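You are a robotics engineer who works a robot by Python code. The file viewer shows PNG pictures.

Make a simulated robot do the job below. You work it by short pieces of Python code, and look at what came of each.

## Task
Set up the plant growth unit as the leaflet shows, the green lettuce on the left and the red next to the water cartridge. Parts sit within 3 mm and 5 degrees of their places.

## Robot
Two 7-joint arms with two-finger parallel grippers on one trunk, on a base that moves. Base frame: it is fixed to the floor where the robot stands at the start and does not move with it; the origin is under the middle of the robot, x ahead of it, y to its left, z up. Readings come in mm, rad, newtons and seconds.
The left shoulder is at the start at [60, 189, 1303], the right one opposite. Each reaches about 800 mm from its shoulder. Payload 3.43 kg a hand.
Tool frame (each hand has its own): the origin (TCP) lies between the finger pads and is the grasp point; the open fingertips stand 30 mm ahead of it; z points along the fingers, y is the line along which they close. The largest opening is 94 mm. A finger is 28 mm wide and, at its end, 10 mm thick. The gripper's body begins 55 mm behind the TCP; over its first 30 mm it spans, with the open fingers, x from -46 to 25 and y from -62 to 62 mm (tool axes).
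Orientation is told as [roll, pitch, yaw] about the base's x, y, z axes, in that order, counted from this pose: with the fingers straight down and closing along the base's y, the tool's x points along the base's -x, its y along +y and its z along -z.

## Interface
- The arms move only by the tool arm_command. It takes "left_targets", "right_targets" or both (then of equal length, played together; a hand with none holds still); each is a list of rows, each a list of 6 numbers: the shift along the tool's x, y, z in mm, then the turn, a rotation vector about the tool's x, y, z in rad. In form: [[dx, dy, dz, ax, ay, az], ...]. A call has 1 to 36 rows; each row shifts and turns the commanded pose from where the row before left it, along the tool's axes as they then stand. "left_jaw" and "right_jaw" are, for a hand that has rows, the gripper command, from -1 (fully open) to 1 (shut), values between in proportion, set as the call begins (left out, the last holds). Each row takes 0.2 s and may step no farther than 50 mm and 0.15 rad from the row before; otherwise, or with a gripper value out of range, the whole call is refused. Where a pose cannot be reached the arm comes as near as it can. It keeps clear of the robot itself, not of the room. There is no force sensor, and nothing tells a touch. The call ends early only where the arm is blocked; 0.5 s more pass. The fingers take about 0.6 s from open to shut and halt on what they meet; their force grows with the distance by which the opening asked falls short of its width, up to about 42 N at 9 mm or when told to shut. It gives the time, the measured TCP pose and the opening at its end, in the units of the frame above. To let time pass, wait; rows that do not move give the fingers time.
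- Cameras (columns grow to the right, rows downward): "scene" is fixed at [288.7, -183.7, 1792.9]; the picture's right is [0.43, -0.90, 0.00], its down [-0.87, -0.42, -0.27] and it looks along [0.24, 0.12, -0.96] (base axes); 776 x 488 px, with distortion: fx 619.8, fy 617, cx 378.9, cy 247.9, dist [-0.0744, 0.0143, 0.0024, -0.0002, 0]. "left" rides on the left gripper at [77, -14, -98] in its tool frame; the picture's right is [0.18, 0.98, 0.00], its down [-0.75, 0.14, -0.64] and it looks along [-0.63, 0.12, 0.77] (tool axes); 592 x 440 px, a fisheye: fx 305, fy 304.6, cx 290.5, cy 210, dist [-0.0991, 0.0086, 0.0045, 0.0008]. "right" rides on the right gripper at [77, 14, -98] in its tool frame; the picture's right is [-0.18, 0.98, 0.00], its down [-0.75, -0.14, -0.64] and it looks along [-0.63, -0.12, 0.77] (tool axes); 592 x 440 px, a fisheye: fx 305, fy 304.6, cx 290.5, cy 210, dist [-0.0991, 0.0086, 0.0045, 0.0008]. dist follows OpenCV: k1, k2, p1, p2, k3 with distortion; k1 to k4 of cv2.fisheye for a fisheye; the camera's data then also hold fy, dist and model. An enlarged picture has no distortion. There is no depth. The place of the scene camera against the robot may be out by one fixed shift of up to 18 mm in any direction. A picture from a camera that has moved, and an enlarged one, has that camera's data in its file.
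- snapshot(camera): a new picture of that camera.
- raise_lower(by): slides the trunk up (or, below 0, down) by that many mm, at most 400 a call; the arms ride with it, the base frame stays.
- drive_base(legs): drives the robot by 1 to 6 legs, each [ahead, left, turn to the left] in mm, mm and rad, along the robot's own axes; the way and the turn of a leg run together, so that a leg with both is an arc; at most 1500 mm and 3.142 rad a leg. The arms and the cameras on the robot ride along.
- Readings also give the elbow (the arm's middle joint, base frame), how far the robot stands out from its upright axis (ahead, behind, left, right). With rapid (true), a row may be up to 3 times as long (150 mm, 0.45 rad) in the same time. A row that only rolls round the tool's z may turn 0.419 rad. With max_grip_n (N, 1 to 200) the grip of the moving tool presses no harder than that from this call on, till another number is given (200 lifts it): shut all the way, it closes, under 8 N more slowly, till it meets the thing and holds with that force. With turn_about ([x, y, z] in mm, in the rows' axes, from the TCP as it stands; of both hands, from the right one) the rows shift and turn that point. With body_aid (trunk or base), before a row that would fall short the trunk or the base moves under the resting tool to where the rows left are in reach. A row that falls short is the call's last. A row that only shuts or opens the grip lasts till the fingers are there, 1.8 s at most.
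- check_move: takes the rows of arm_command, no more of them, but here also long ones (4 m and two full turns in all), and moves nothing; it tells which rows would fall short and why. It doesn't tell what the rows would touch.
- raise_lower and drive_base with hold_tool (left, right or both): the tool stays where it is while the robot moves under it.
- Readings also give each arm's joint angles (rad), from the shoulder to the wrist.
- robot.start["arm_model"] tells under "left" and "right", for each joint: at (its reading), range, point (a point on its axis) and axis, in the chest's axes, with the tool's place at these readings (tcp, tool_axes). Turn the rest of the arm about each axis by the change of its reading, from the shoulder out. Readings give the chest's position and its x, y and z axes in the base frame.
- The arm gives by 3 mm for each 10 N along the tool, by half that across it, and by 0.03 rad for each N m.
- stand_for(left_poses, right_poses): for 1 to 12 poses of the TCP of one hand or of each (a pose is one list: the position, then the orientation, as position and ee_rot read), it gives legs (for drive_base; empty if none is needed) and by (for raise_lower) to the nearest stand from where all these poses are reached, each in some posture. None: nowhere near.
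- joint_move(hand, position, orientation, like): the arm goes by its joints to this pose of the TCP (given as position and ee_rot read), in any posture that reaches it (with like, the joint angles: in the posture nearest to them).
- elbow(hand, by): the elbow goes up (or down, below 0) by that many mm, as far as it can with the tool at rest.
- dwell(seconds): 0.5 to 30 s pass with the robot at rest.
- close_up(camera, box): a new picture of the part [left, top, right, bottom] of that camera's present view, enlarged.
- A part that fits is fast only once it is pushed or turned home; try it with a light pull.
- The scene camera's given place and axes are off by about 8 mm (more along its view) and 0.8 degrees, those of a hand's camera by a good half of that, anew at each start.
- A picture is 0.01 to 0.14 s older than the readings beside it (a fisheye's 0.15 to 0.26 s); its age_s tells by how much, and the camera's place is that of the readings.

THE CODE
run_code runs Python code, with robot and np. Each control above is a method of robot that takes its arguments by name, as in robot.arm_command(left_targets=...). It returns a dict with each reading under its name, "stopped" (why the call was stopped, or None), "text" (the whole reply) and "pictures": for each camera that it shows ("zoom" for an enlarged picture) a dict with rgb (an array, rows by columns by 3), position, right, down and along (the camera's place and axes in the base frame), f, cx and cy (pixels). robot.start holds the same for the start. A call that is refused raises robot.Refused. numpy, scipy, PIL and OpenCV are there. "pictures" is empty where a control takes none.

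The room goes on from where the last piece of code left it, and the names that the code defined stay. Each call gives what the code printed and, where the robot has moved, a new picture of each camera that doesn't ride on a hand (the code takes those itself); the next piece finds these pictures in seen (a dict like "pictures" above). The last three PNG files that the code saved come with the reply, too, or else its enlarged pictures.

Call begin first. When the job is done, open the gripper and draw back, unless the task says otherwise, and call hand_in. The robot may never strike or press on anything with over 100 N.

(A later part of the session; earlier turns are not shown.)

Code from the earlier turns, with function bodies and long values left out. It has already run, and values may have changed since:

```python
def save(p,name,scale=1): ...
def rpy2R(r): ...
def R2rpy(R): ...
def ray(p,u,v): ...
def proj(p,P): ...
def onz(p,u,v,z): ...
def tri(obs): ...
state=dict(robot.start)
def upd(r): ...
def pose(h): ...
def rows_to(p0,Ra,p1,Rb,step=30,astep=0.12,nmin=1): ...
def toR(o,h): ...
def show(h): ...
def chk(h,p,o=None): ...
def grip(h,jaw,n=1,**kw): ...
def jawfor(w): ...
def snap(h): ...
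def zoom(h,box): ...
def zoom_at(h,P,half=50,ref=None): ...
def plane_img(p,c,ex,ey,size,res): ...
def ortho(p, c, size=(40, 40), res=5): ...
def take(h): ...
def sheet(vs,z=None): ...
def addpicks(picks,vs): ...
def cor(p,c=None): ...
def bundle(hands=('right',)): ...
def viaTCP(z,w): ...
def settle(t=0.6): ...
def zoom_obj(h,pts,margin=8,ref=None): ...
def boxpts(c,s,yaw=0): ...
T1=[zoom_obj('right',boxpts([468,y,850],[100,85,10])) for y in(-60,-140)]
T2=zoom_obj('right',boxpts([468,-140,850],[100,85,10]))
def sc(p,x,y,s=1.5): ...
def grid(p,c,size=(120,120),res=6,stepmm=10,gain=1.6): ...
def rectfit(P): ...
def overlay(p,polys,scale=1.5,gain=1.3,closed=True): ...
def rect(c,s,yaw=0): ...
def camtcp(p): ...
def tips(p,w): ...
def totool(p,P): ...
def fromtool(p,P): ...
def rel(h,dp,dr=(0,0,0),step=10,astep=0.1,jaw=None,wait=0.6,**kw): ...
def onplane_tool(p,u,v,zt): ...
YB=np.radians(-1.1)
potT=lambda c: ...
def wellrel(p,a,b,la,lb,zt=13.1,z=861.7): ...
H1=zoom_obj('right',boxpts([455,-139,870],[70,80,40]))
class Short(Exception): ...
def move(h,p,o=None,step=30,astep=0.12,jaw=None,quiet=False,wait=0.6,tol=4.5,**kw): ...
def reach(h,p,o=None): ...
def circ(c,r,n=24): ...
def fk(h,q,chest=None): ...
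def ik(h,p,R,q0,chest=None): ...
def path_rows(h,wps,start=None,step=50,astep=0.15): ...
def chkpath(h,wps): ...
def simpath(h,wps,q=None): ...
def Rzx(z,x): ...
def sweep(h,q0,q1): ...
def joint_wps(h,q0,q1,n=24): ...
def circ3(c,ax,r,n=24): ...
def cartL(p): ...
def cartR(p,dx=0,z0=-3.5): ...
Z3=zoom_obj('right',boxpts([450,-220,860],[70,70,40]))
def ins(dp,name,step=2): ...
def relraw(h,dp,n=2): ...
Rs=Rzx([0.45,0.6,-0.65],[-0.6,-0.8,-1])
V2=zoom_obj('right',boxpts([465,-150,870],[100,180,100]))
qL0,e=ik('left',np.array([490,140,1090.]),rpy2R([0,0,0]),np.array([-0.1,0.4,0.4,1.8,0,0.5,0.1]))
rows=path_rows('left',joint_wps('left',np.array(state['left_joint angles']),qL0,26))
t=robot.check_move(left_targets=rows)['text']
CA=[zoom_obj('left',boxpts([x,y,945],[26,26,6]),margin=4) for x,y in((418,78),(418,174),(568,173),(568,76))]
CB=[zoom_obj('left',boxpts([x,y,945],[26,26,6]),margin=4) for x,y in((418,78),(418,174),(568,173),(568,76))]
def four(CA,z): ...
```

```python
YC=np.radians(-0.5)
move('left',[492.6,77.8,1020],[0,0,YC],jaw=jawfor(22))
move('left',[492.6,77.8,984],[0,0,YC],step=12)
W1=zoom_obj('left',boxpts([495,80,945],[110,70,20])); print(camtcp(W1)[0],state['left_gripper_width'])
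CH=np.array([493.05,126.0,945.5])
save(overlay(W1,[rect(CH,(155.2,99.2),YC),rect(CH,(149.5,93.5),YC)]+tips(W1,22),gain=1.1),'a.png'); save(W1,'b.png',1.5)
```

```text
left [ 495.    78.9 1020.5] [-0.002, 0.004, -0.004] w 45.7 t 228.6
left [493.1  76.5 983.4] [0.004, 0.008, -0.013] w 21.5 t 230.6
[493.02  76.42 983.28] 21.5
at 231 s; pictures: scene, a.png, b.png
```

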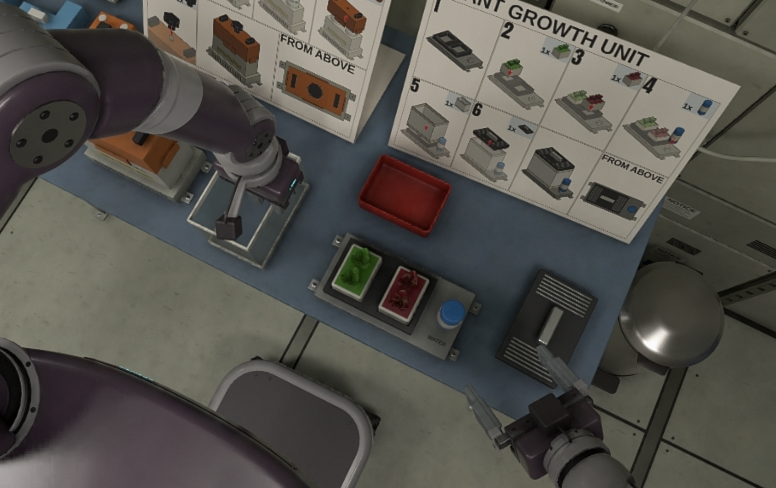

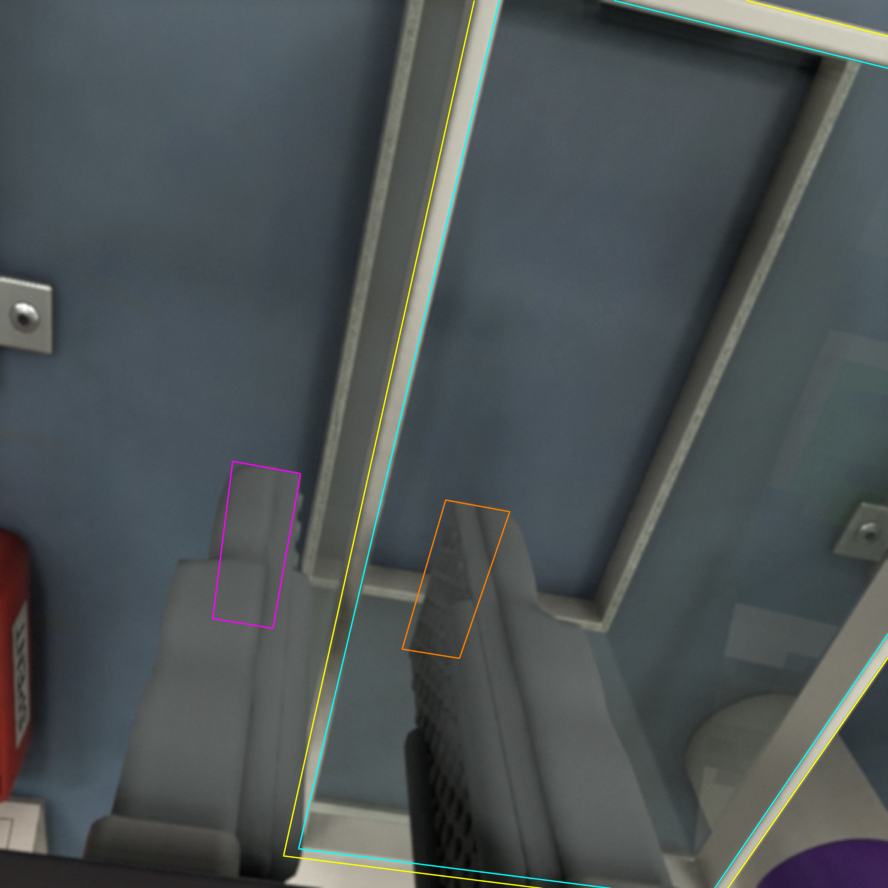

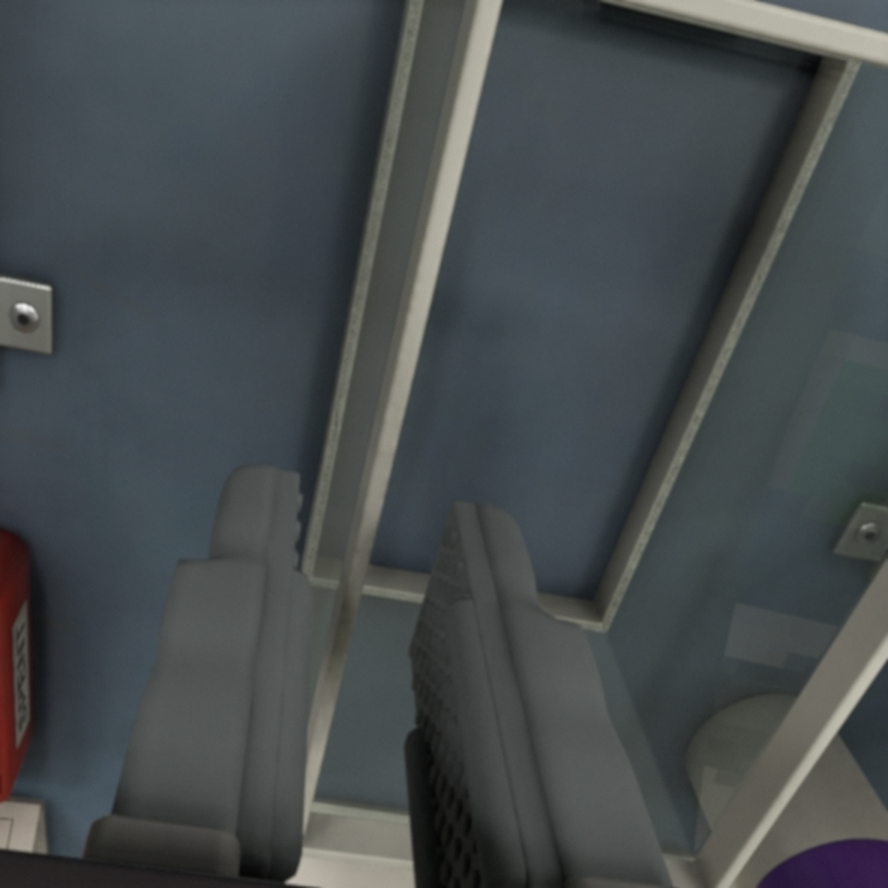

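```python
rel('left',[0,1.6,930.5-983.3],dr=[-0.003,-0.005,0.003],step=10)
W2=zoom_obj('left',boxpts([495,90,900],[120,70,100])); print(camtcp(W2)[0])
grip('left',jawfor(9),n=4); settle()
save(overlay(W2,[rect(CH,(155.2,99.2),YC),rect(CH,(149.5,93.5),YC),rect(CH-[0,0,125],(149.5,93.5),YC)],gain=1.1),'a.png')
grip('left',1,n=1,max_grip_n=200); settle(); show('left')
W3=zoom_obj('left',boxpts([495,90,900],[120,70,100])); print(camtcp(W3)[0])
save(overlay(W3,[rect(CH,(155.2,99.2),YC),rect(CH,(149.5,93.5),YC),rect(CH-[0,0,125],(149.5,93.5),YC)],gain=1.1),'b.png')
```

```text
left [494.4  79.3 932.3] [0.0, -0.003, -0.013] w 21.5 t 233.4
[493.7   79.52 932.1 ]
left [494.2  79.5 932.3] [0.0, -0.001, -0.013] w 8.5 t 234.8
left [494.6  79.6 932.2] [0.001, -0.001, -0.013] w 6.9 t 236.0
left [494.8  79.4 932.2] [0.001, -0.001, -0.013] w 6.9 t 236.6
[494.26  78.72 930.92]
at 237 s; pictures: scene, a.png, b.png
```

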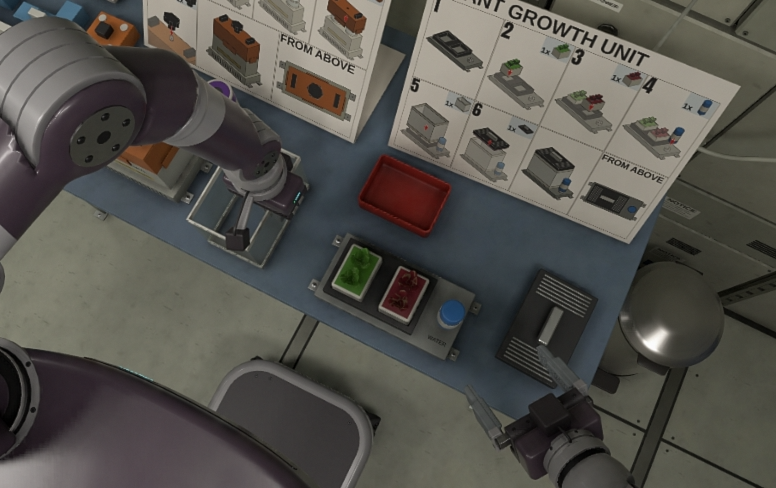

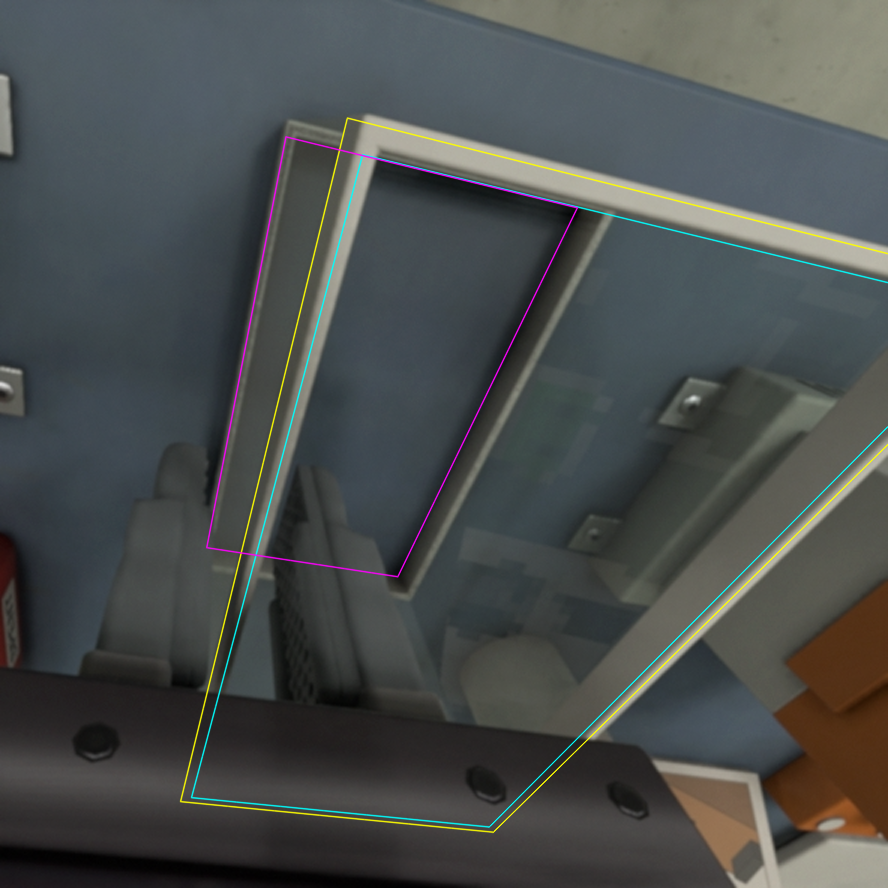

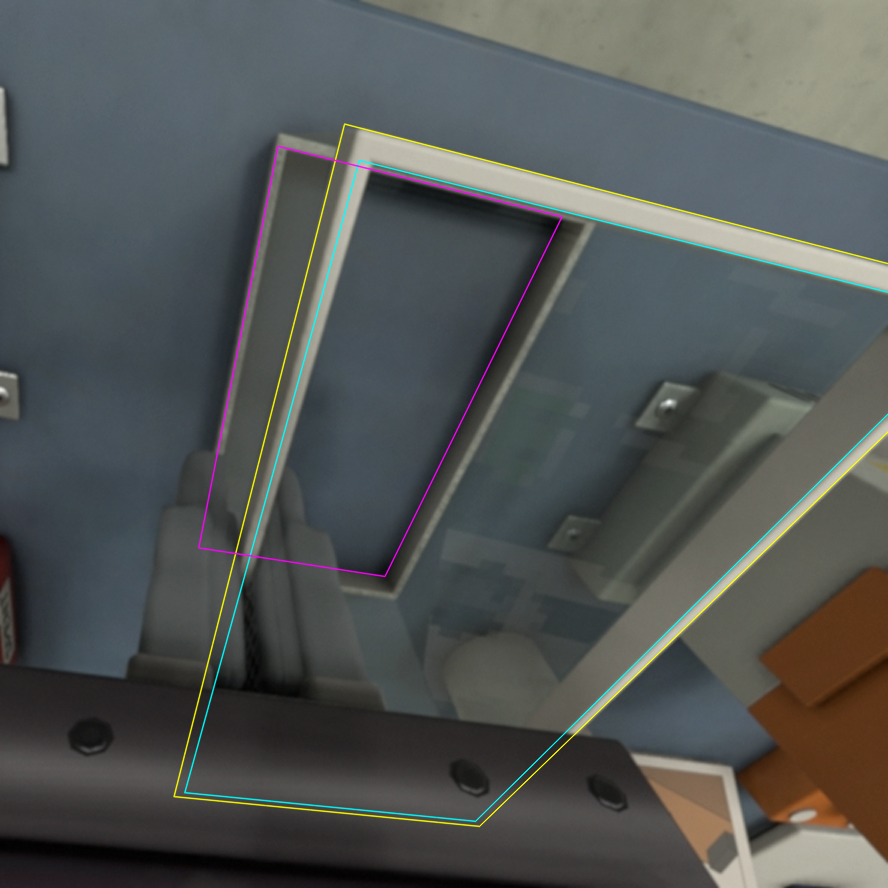

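```python
rel('left',[0,0,15],step=5)
W4=zoom_obj('left',boxpts([495,90,915],[120,70,100])); print(camtcp(W4)[0])
chT=[totool(W3,q) for q in (rect(CH,(155.2,99.2),YC),rect(CH,(149.5,93.5),YC),rect(CH-[0,0,125],(149.5,93.5),YC))]
save(overlay(W4,[fromtool(W4,q) for q in chT],gain=1.1),'a.png')
V3=zoom_obj('right',boxpts([493,126,895],[170,110,150])); save(overlay(V3,[fromtool(W4,q) for q in chT],gain=1.3),'b.png')
```

```text
left [495.5  79.1 946.6] [-0.003, -0.003, -0.013] w 6.9 t 238.3
[495.02  78.87 947.49]
at 238 s; pictures: scene, a.png, b.png
```

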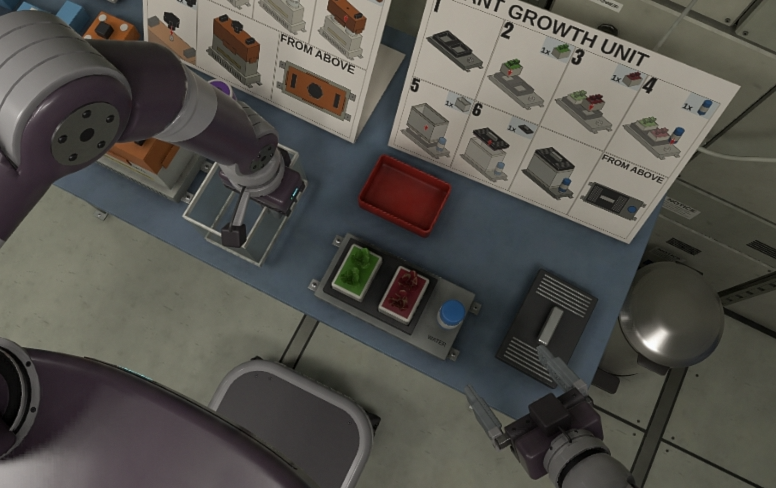

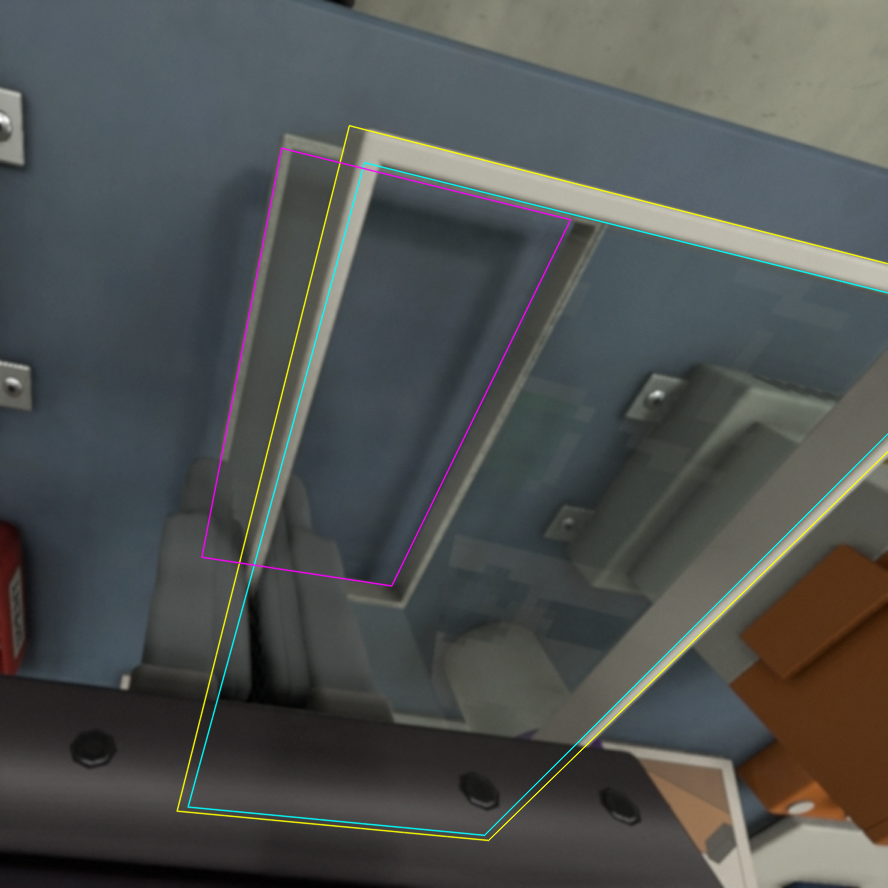

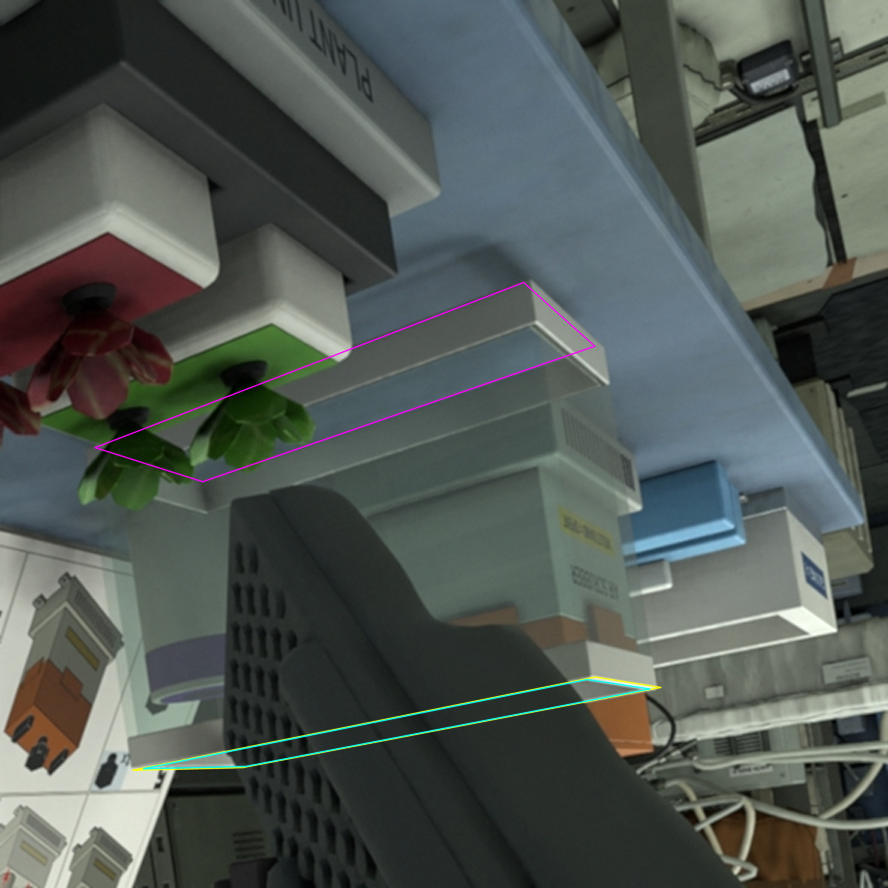

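```python
TC=np.array([467.7,-100.7,859.3])
cT=np.mean(chT[0],0); print(cT)
Rc=rpy2R([0,0,-np.pi/2+YB]); pc=np.array([TC[0],TC[1],0])-Rc@np.array([cT[0],cT[1],0]); print(pc)
chkpath('left',[([495,79,1070],[0,0,-0.013]),([440,-10,1070],[0,0,-1.0]),([pc[0],pc[1],1070],Rc),([pc[0],pc[1],945],Rc)])
move('left',[495,79,1070],[0,0,-0.013],step=15)
move('left',[440,-10,1070],[0,0,-1.0],step=15,astep=0.08,wait=0)
move('left',[pc[0],pc[1],1070],Rc,step=15,astep=0.08)
W5=zoom_obj('left',boxpts([467,-100,900],[110,150,100])); print(camtcp(W5)[0])
tray=[rect(TC,(91,147),YB)]
save(overlay(W5,[fromtool(W5,q) for q in chT]+tray,gain=1.2),'a.png'); save(snap('left'),'b.png',1.5)
```

```text
[  1.81  47.27 -14.54]
[ 420.4 -101.6    0. ]
left 7 every row is in reach
left [ 493.9   79.5 1069.9] [-0.003, -0.003, -0.013] w 7.0 t 241.0
left [ 440.9  -10.9 1068.2] [0.006, 0.007, -0.997] w 7.0 t 244.2
left [ 418.6 -100.7 1071.7] [-0.003, -0.003, -1.592] w 7.0 t 246.9
[ 417.9  -100.6  1071.99]
at 247 s; pictures: scene, a.png, b.png
```

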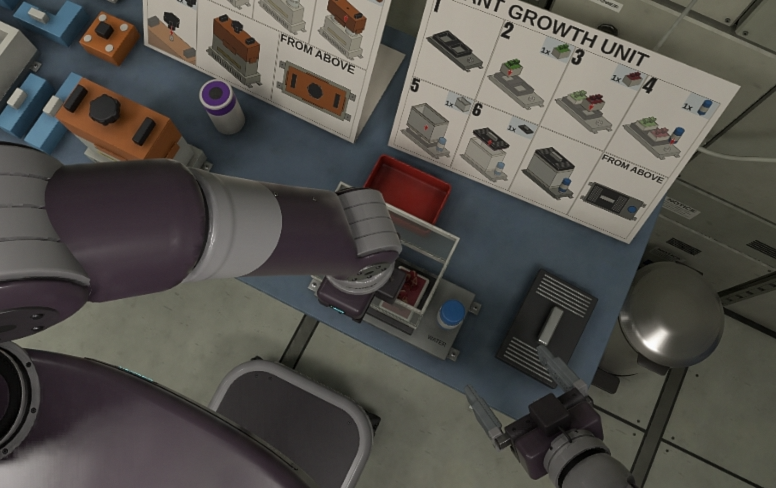

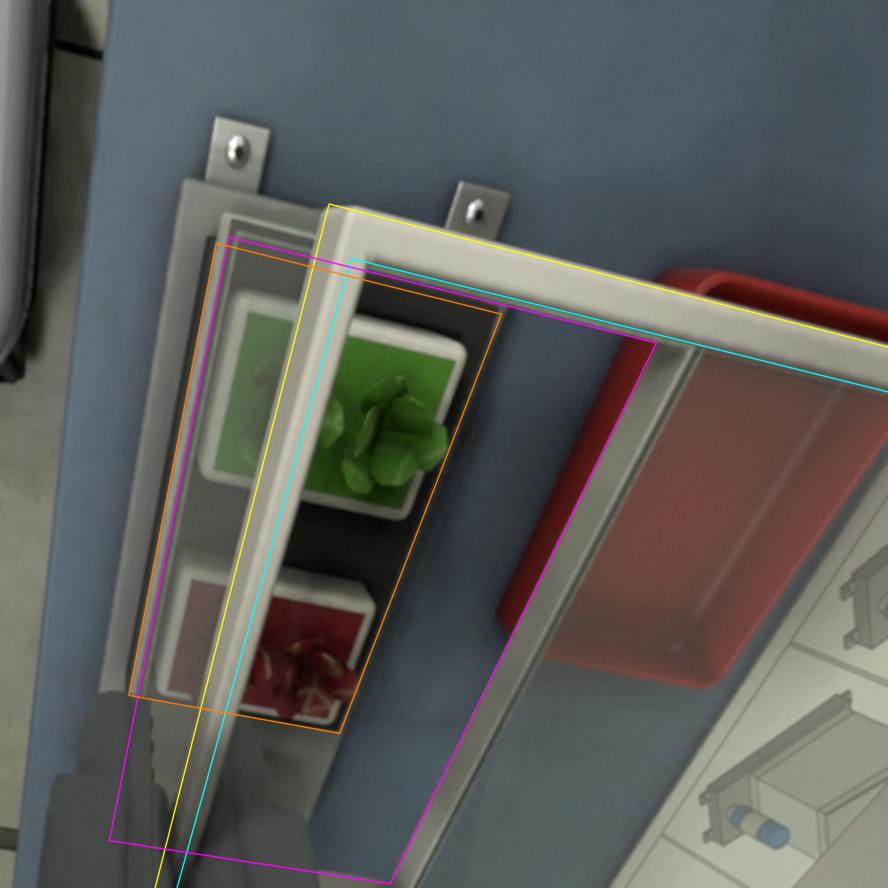

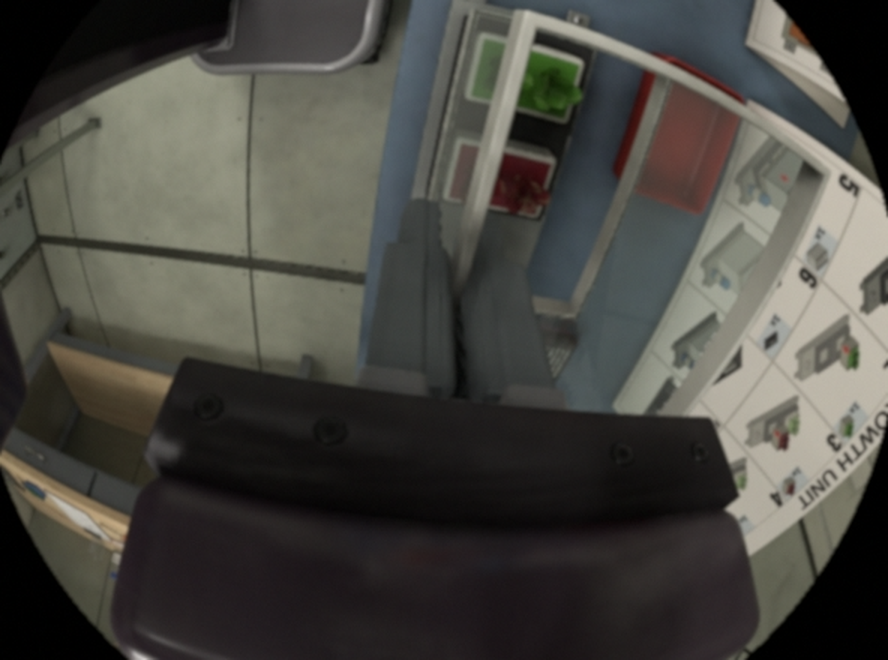

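```python
rel('left',[1.8,-0.6,-50],step=12)
rel('left',[0,0,976-1021.9],step=8)
print(state['left_joint angles'])
cors={'nl':(423.6,-26.3),'fl':(514.6,-28.1),'fr':(511.8,-175.1),'nr':(420.8,-173.3)}
def zc(h,k,z=865,s=40): return zoom_obj(h,boxpts([*cors[k],z],[s,s,s*0.6]),margin=2)
W6=zoom_obj('left',boxpts([467,-100,865],[110,160,20])); print(camtcp(W6)[0])
save(overlay(W6,[fromtool(W6,chT[2])]+tray,gain=1.4),'a.png')
V4=zoom_obj('right',boxpts([467,-100,865],[110,160,30])); save(overlay(V4,[fromtool(W6,chT[2])]+tray,gain=1.4),'b.png')
```

```text
left [ 422.2 -102.5 1021.1] [-0.003, -0.001, -1.593] w 7.0 t 248.9
left [ 422.3 -103.2  974. ] [-0.003, -0.001, -1.593] w 7.0 t 251.0
[-0.778, 0.74, 0.347, 1.613, 0.009, 0.442, -0.819]
[ 421.09 -103.19  974.55]
at 251 s; pictures: scene, a.png, b.png
```

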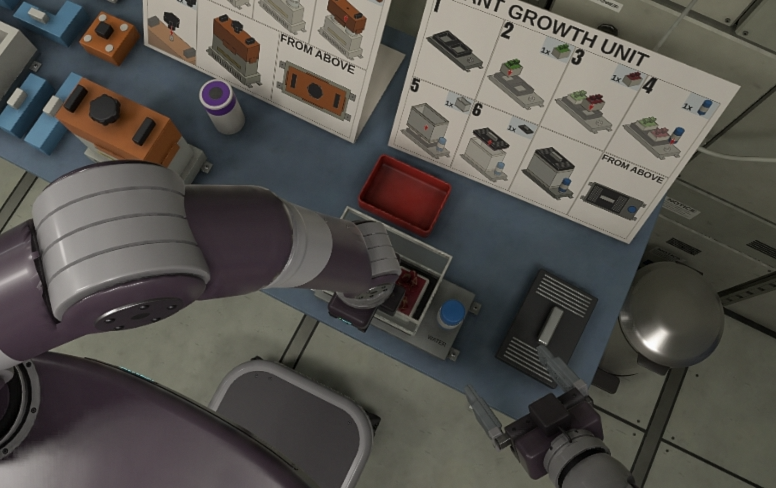

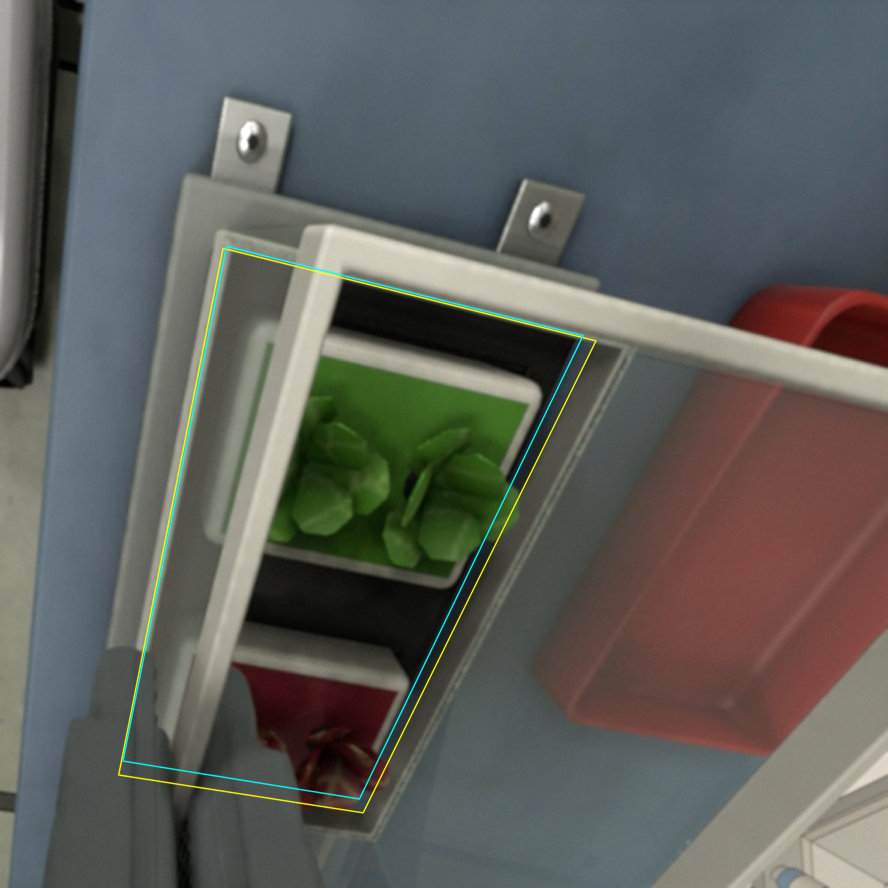

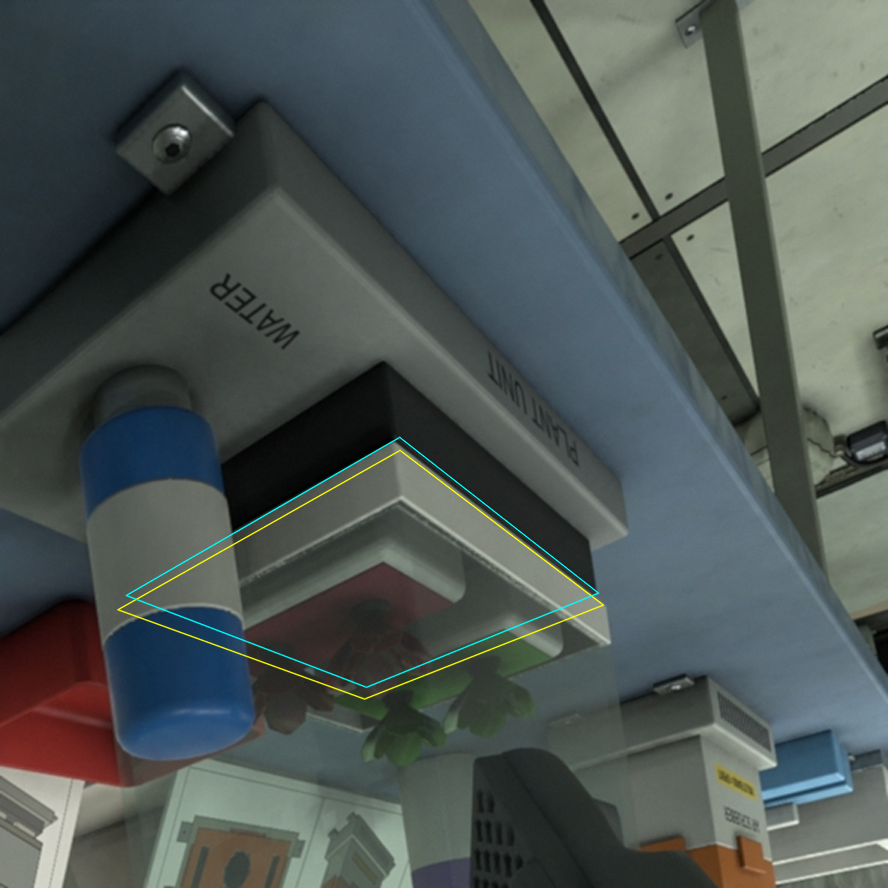

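```python
Zn=zc('left','nl',862,30); Zf=zc('left','fl',862,40); Zr=zc('right','nr',860,40); Zl=zc('right','nl',860,40)
br=lambda p,g=1.8: np.clip(p['rgb']*g,0,255).astype(np.uint8)
save(np.hstack([br(Zn),br(Zf)]),'a.png',1.3); save(np.hstack([br(Zr),br(Zl)]),'b.png',1.3)
```

```text
at 251 s; pictures: a.png, b.png
```

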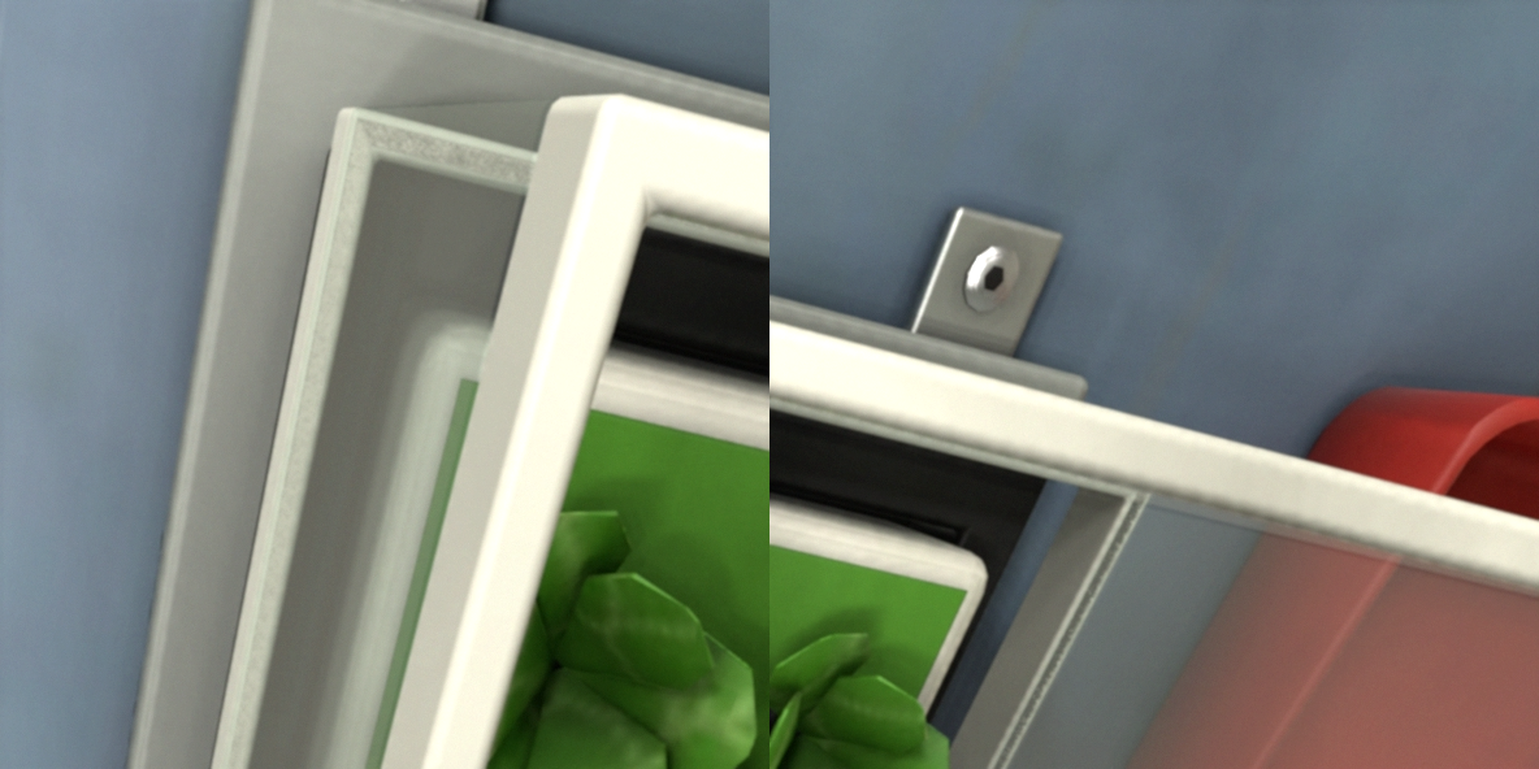

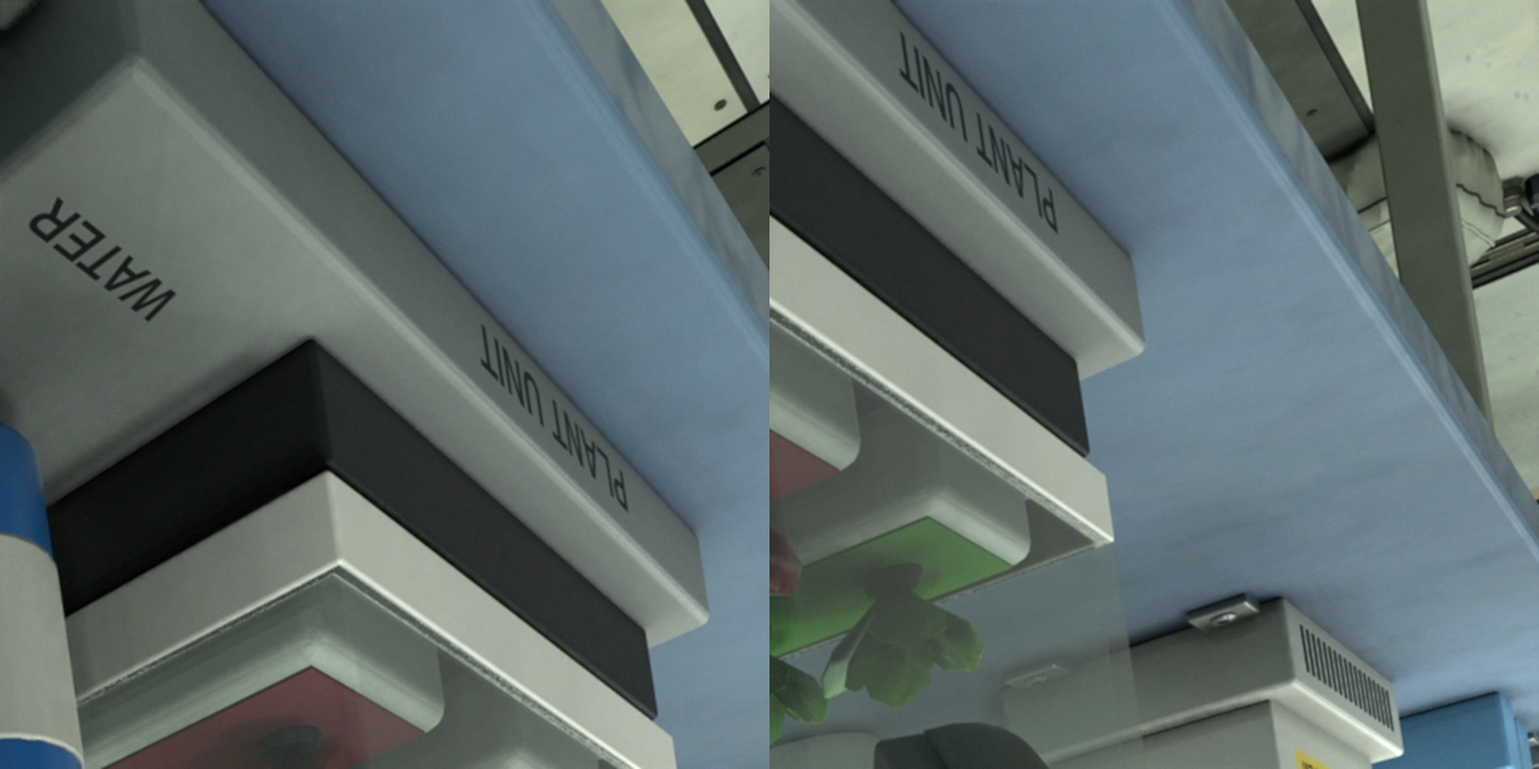

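```python
Ra_=Rzx([0,0.6,-0.8],[0,-1,-1]); Rb_=rpy2R([0,-0.55,0.3])
assert reach('right',[430,-330,945],Ra_)
move('right',[430,-330,945],Ra_,step=15)
A_nr=zc('right','nr',860,40); A_fr=zc('right','fr',860,40)
save(np.hstack([br(A_nr),br(A_fr)]),'a.png',1.3)
if reach('right',[365,-275,935],Rb_):
    move('right',[365,-275,935],Rb_,step=15)
    B_nr=zc('right','nr',860,40); B_nl=zc('right','nl',860,40)
    save(np.hstack([br(B_nr),br(B_nl)]),'b.png',1.3)
```

```text
right [ 430.4 -330.1  944.9] [0.004, -0.647, 1.565] w 94.0 t 253.9
no [365, -275, 935] [[-0.81 -0.3   0.5 ]
 [-0.25  0.96  0.15]
 [-0.52 -0.   -0.85]] right hand would fall short: row 9 (row 9: joint 3, 7 at its end (1 is at the shoulder); short by 6.0 mm and 0.07 rad; another posture of the arm reaches the last pose; with body_aid the robot looks for a place from which the rows are in reach)
at 254 s; pictures: scene, a.png
```

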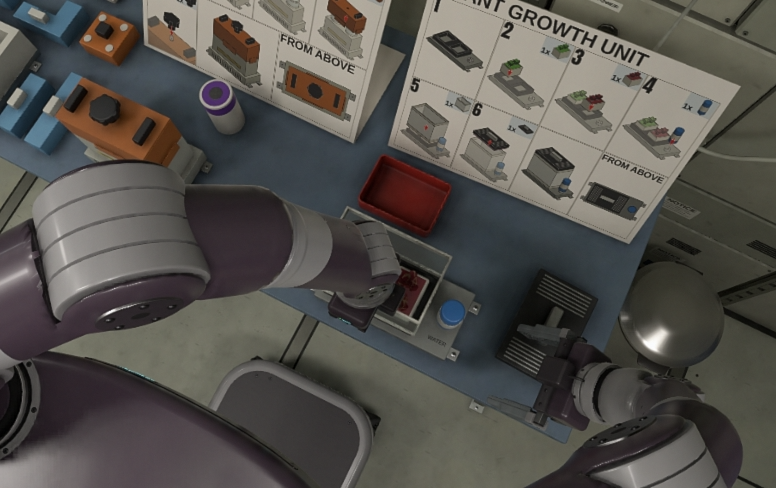

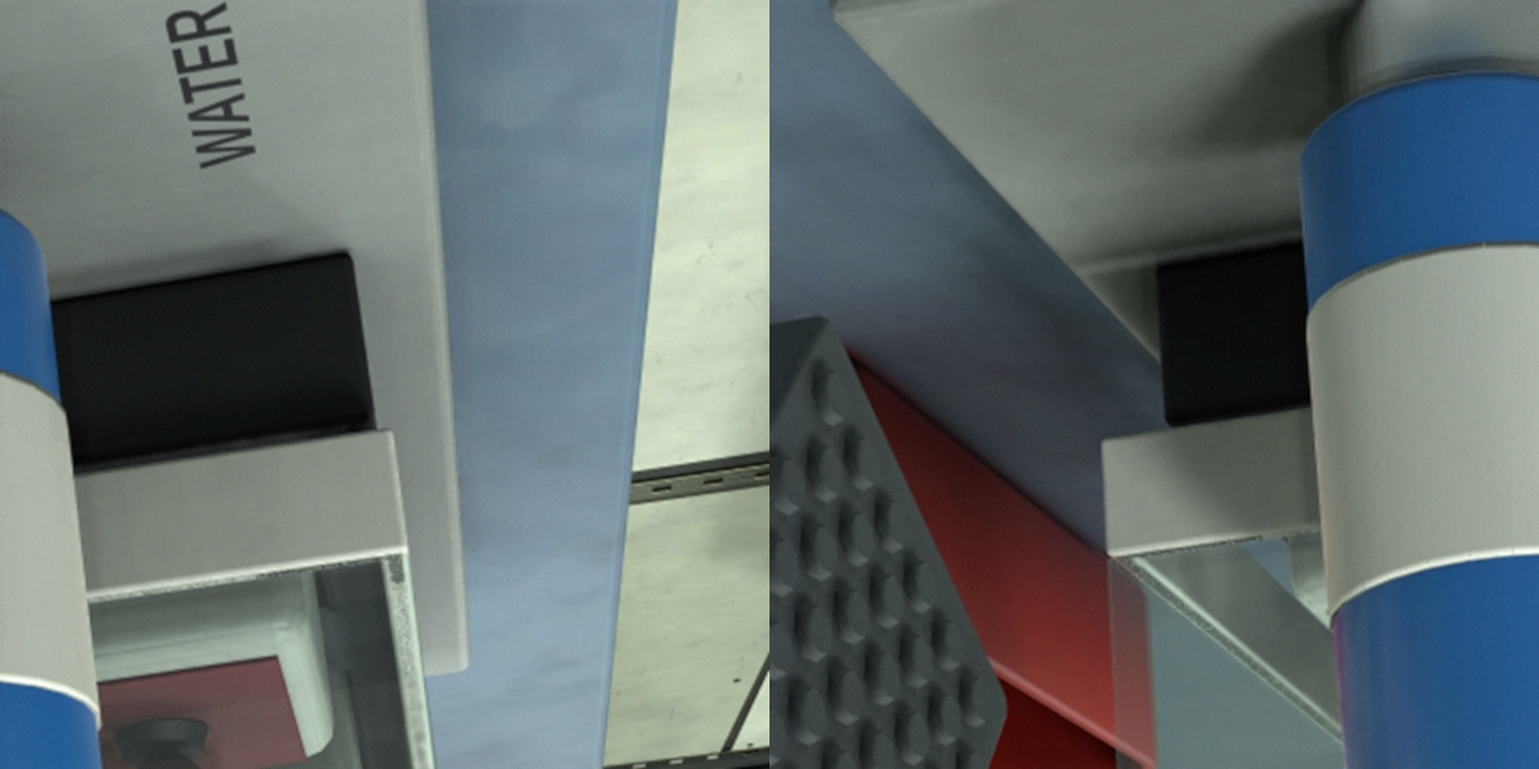

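```python
def px(p,x,y,off=0): return sc(p,x-off*769.6,y,1.3)
def az(o): 
    c,d=ray(*o); return c[:2],np.arctan2(d[1],d[0])
def solve_off(obs,m=4.05):
    A=[];b=[]
    for k,tr,ch in obs:
        c=az(tr[0])[0]; at=np.mean([az(o)[1] for o in tr]); ac=np.mean([az(o)[1] for o in ch])
        P=np.array(cors[k]); D=np.linalg.norm(P-c); n=np.array([-np.sin(at),np.cos(at)])
        nom=np.array([m if k[0]=='f' else -m, m if k[1]=='l' else -m]); r=P-TC[:2]
        off=(ac-at)*(D+nom@np.array([np.cos(at),np.sin(at)]))
        A.append([n[0],n[1],n@np.array([-r[1],r[0]])]); b.append(off-n@nom); print(k,np.degrees(at).round(1),round(off,2),round(b[-1],2),[round(np.degrees(az(o)[1]),2) for o in tr+ch])
    A=np.array(A);b=np.array(b); x=np.linalg.lstsq(A,b,rcond=None)[0]; print('dx dy',x[:2],'dyaw deg',np.degrees(x[2]),'res',A@x-b)
    Aw=np.vstack([A,[0,0,40]]); xw=np.linalg.lstsq(Aw,np.append(b,0),rcond=None)[0]; print('with prior',xw[:2],np.degrees(xw[2])); return xw
ob=[('nr',[px(Zr,312,340),px(Zr,328,467)],[px(Zr,329,469),px(Zr,339,563)]),
('nl',[px(Zl,1076,360,1),px(Zl,1089,454,1)],[px(Zl,1105,475,1),px(Zl,1113,541,1)]),
('nr',[px(A_nr,352,258),px(A_nr,375,418)],[px(A_nr,392,433),px(A_nr,407,548)]),
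('fr',[px(A_fr,1158,268,1),px(A_fr,1165,418,1)],[px(A_fr,1102,442,1),px(A_fr,1108,554,1)])]
x=solve_off(ob)
print('chamber nr bottom',tri([px(Zr,329,469),px(A_nr,392,431)]),'frame top',tri([px(Zr,339,563),px(A_nr,407,549)]),'tray',tri([px(Zr,312,340),px(A_nr,351,252)]))
print('left cam: frame top nl outer',onz(*px(Zn,345,108),879),'inner',onz(*px(Zn,372,156),879),'screw fl',onz(*px(Zf,993,279,1),825.3), 'tray far edge',onz(*px(Zf,1045,483,1),859.3),'frame inner bottom',onz(*px(Zf,1075,488,1),864.5),'frame inner top',onz(*px(Zf,1127,497,1),879))
```

```text
nr 65.8 -0.37 -2.41 [np.float64(65.85), np.float64(65.76), np.float64(65.79), np.float64(65.66)]
nl 74.2 1.93 -3.07 [np.float64(74.24), np.float64(74.2), np.float64(74.52), np.float64(74.47)]
nr 89.1 1.51 -2.48 [np.float64(89.1), np.float64(89.11), np.float64(89.44), np.float64(89.41)]
fr 70.6 -7.29 -2.13 [np.float64(70.67), np.float64(70.62), np.float64(69.2), np.float64(69.19)]
dx dy [ 2.78 -0.19] dyaw deg -0.27320983508324204 res [ 0.2   0.06  0.04 -0.3 ]
with prior [ 2.76 -0.19] -0.24416071649601362
chamber nr bottom (array([ 419.62, -179.13,  863.41]), array([0.4, 0.4])) frame top (array([ 419.91, -179.64,  877.17]), array([0.09, 0.09])) tray (array([ 421.49, -174.05,  840.22]), array([0.02, 0.02]))
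left cam: frame top nl outer [420.06 -24.26 879.  ] inner [423.14 -26.99 879.  ] screw fl [508.1   -7.15 825.3 ] tray far edge [513.4  -29.47 859.3 ] frame inner bottom [515.32 -29.25 864.5 ] frame inner top [515.12 -28.87 879.  ]
at 254 s; pictures: none, as the robot has not moved
```

```python
rel('left',[-2.3,0.6,0],dr=[0,0,0.003],step=2)
A_nr=zc('right','nr',860,40); A_fr=zc('right','fr',860,40)
save(np.hstack([br(A_nr),br(A_fr)]),'a.png',1.3)
for p,o in [([365,-270,935],[0,-0.2,0.2]),([350,-265,920],[0,-0.1,0.1]),([370,-270,925],[0.2,-0.3,0.2])]:
    print(reach('right',p,o), np.array(p)+rpy2R(o)@[77,14,-98])
```

```text
left [ 418.9 -101.9  974.7] [-0.003, -0.001, -1.593] w 7.0 t 255.2
True [ 269.18 -275.14 1015.75]
True [ 262.63 -259.7  1009.82]
True [ 270.42 -296.05  996.66]
at 255 s; pictures: scene, a.png
```

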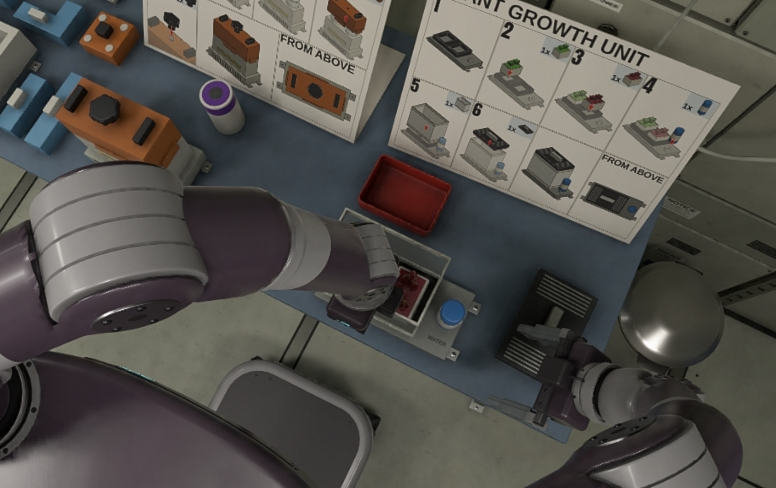

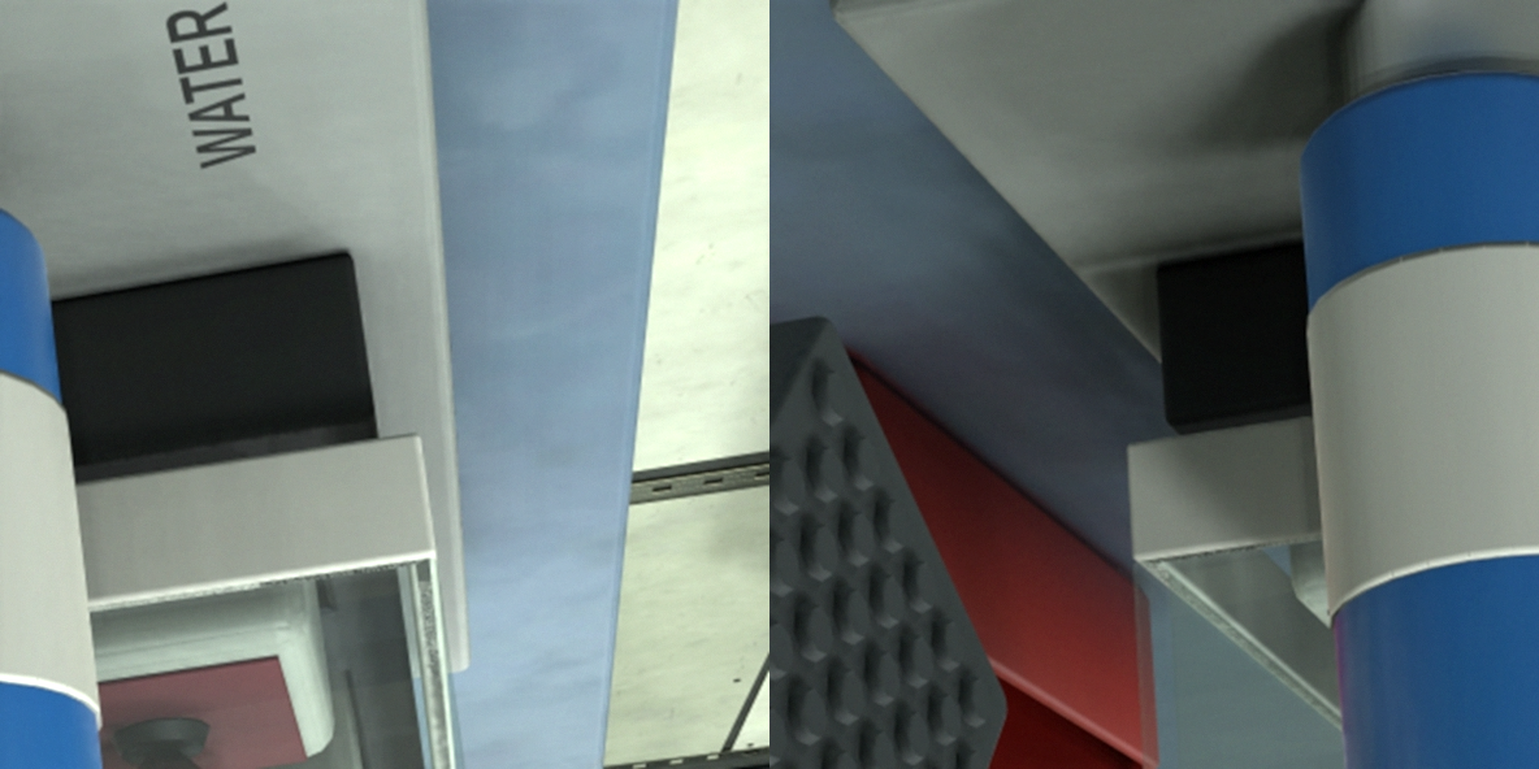

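```python
obA=[('nr',[px(A_nr,352,258),px(A_nr,375,418)],[px(A_nr,420,437),px(A_nr,435,552)]),
('fr',[px(A_fr,1158,268,1),px(A_fr,1165,418,1)],[px(A_fr,1127,448,1),px(A_fr,1134,558,1)])]
assert reach('right',[355,-268,922],[0,-0.15,0.15])
move('right',[355,-268,922],[0,-0.15,0.15],step=15)
B_nr=zc('right','nr',860,40); B_nl=zc('right','nl',860,40)
save(np.hstack([br(B_nr),br(B_nl)]),'b.png',1.3); show('left')
```

```text
right [ 355.8 -267.4  921. ] [-0.003, -0.148, 0.15] w 94.0 t 258.9
left [ 418.7 -101.7  975.4] [-0.003, -0.001, -1.593] w 7.0 t 258.9
at 259 s; pictures: scene, b.png
```

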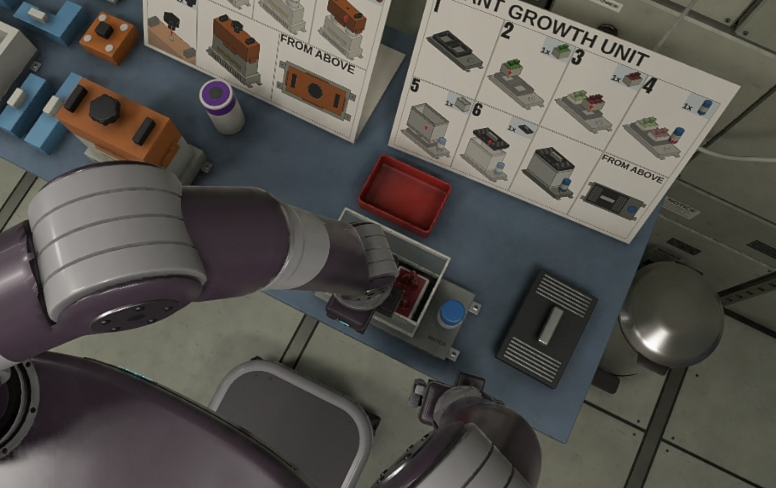

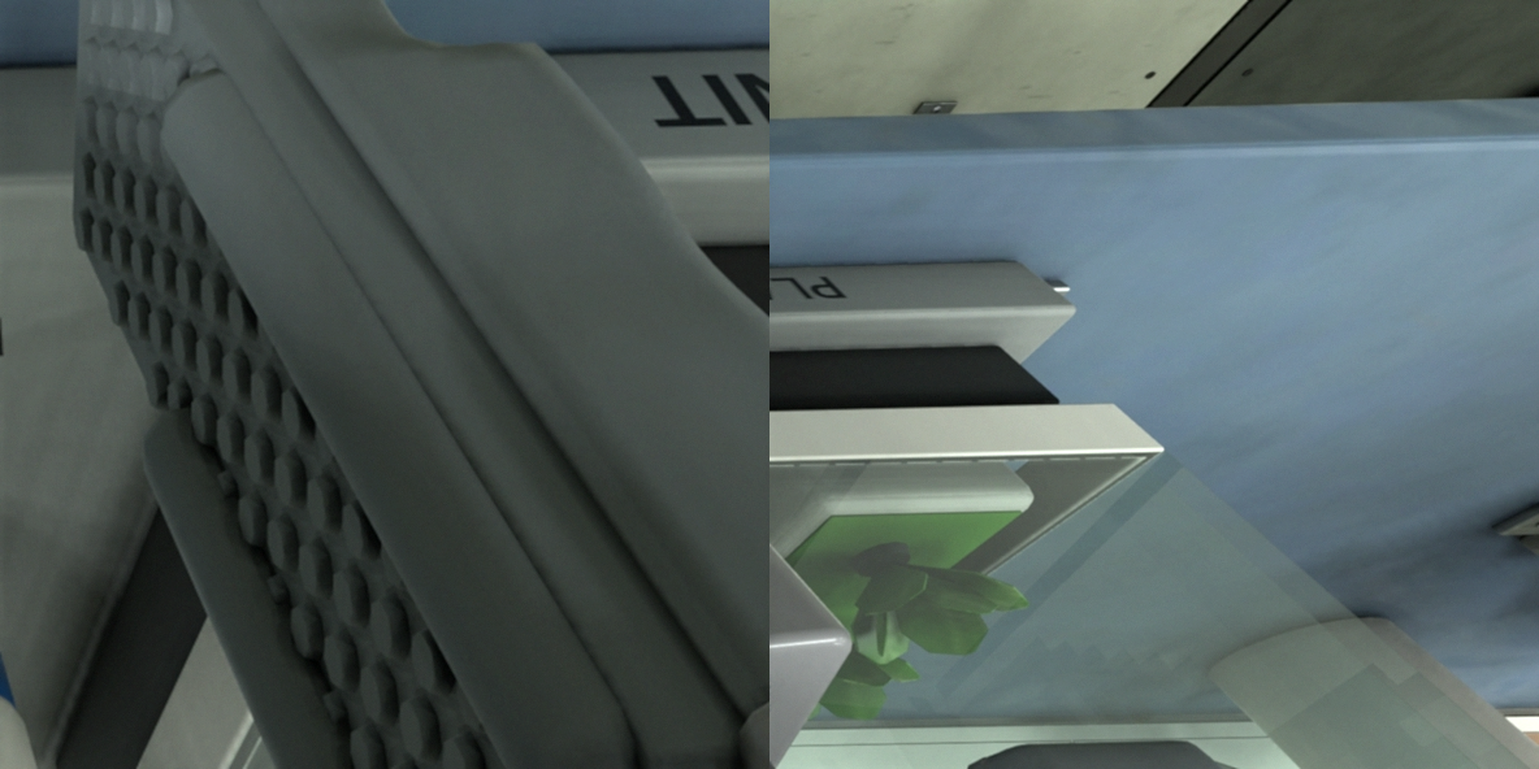

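```python
grip('right',jawfor(4),n=5,max_grip_n=200); settle()
B_nr=zc('right','nr',860,40); B_nl=zc('right','nl',860,40)
save(np.hstack([br(B_nr),br(B_nl)]),'b.png',1.3)
```

```text
right [ 355.4 -268.1  920.9] [0.004, -0.152, 0.147] w 4.6 t 260.8
at 261 s; pictures: scene, b.png
```

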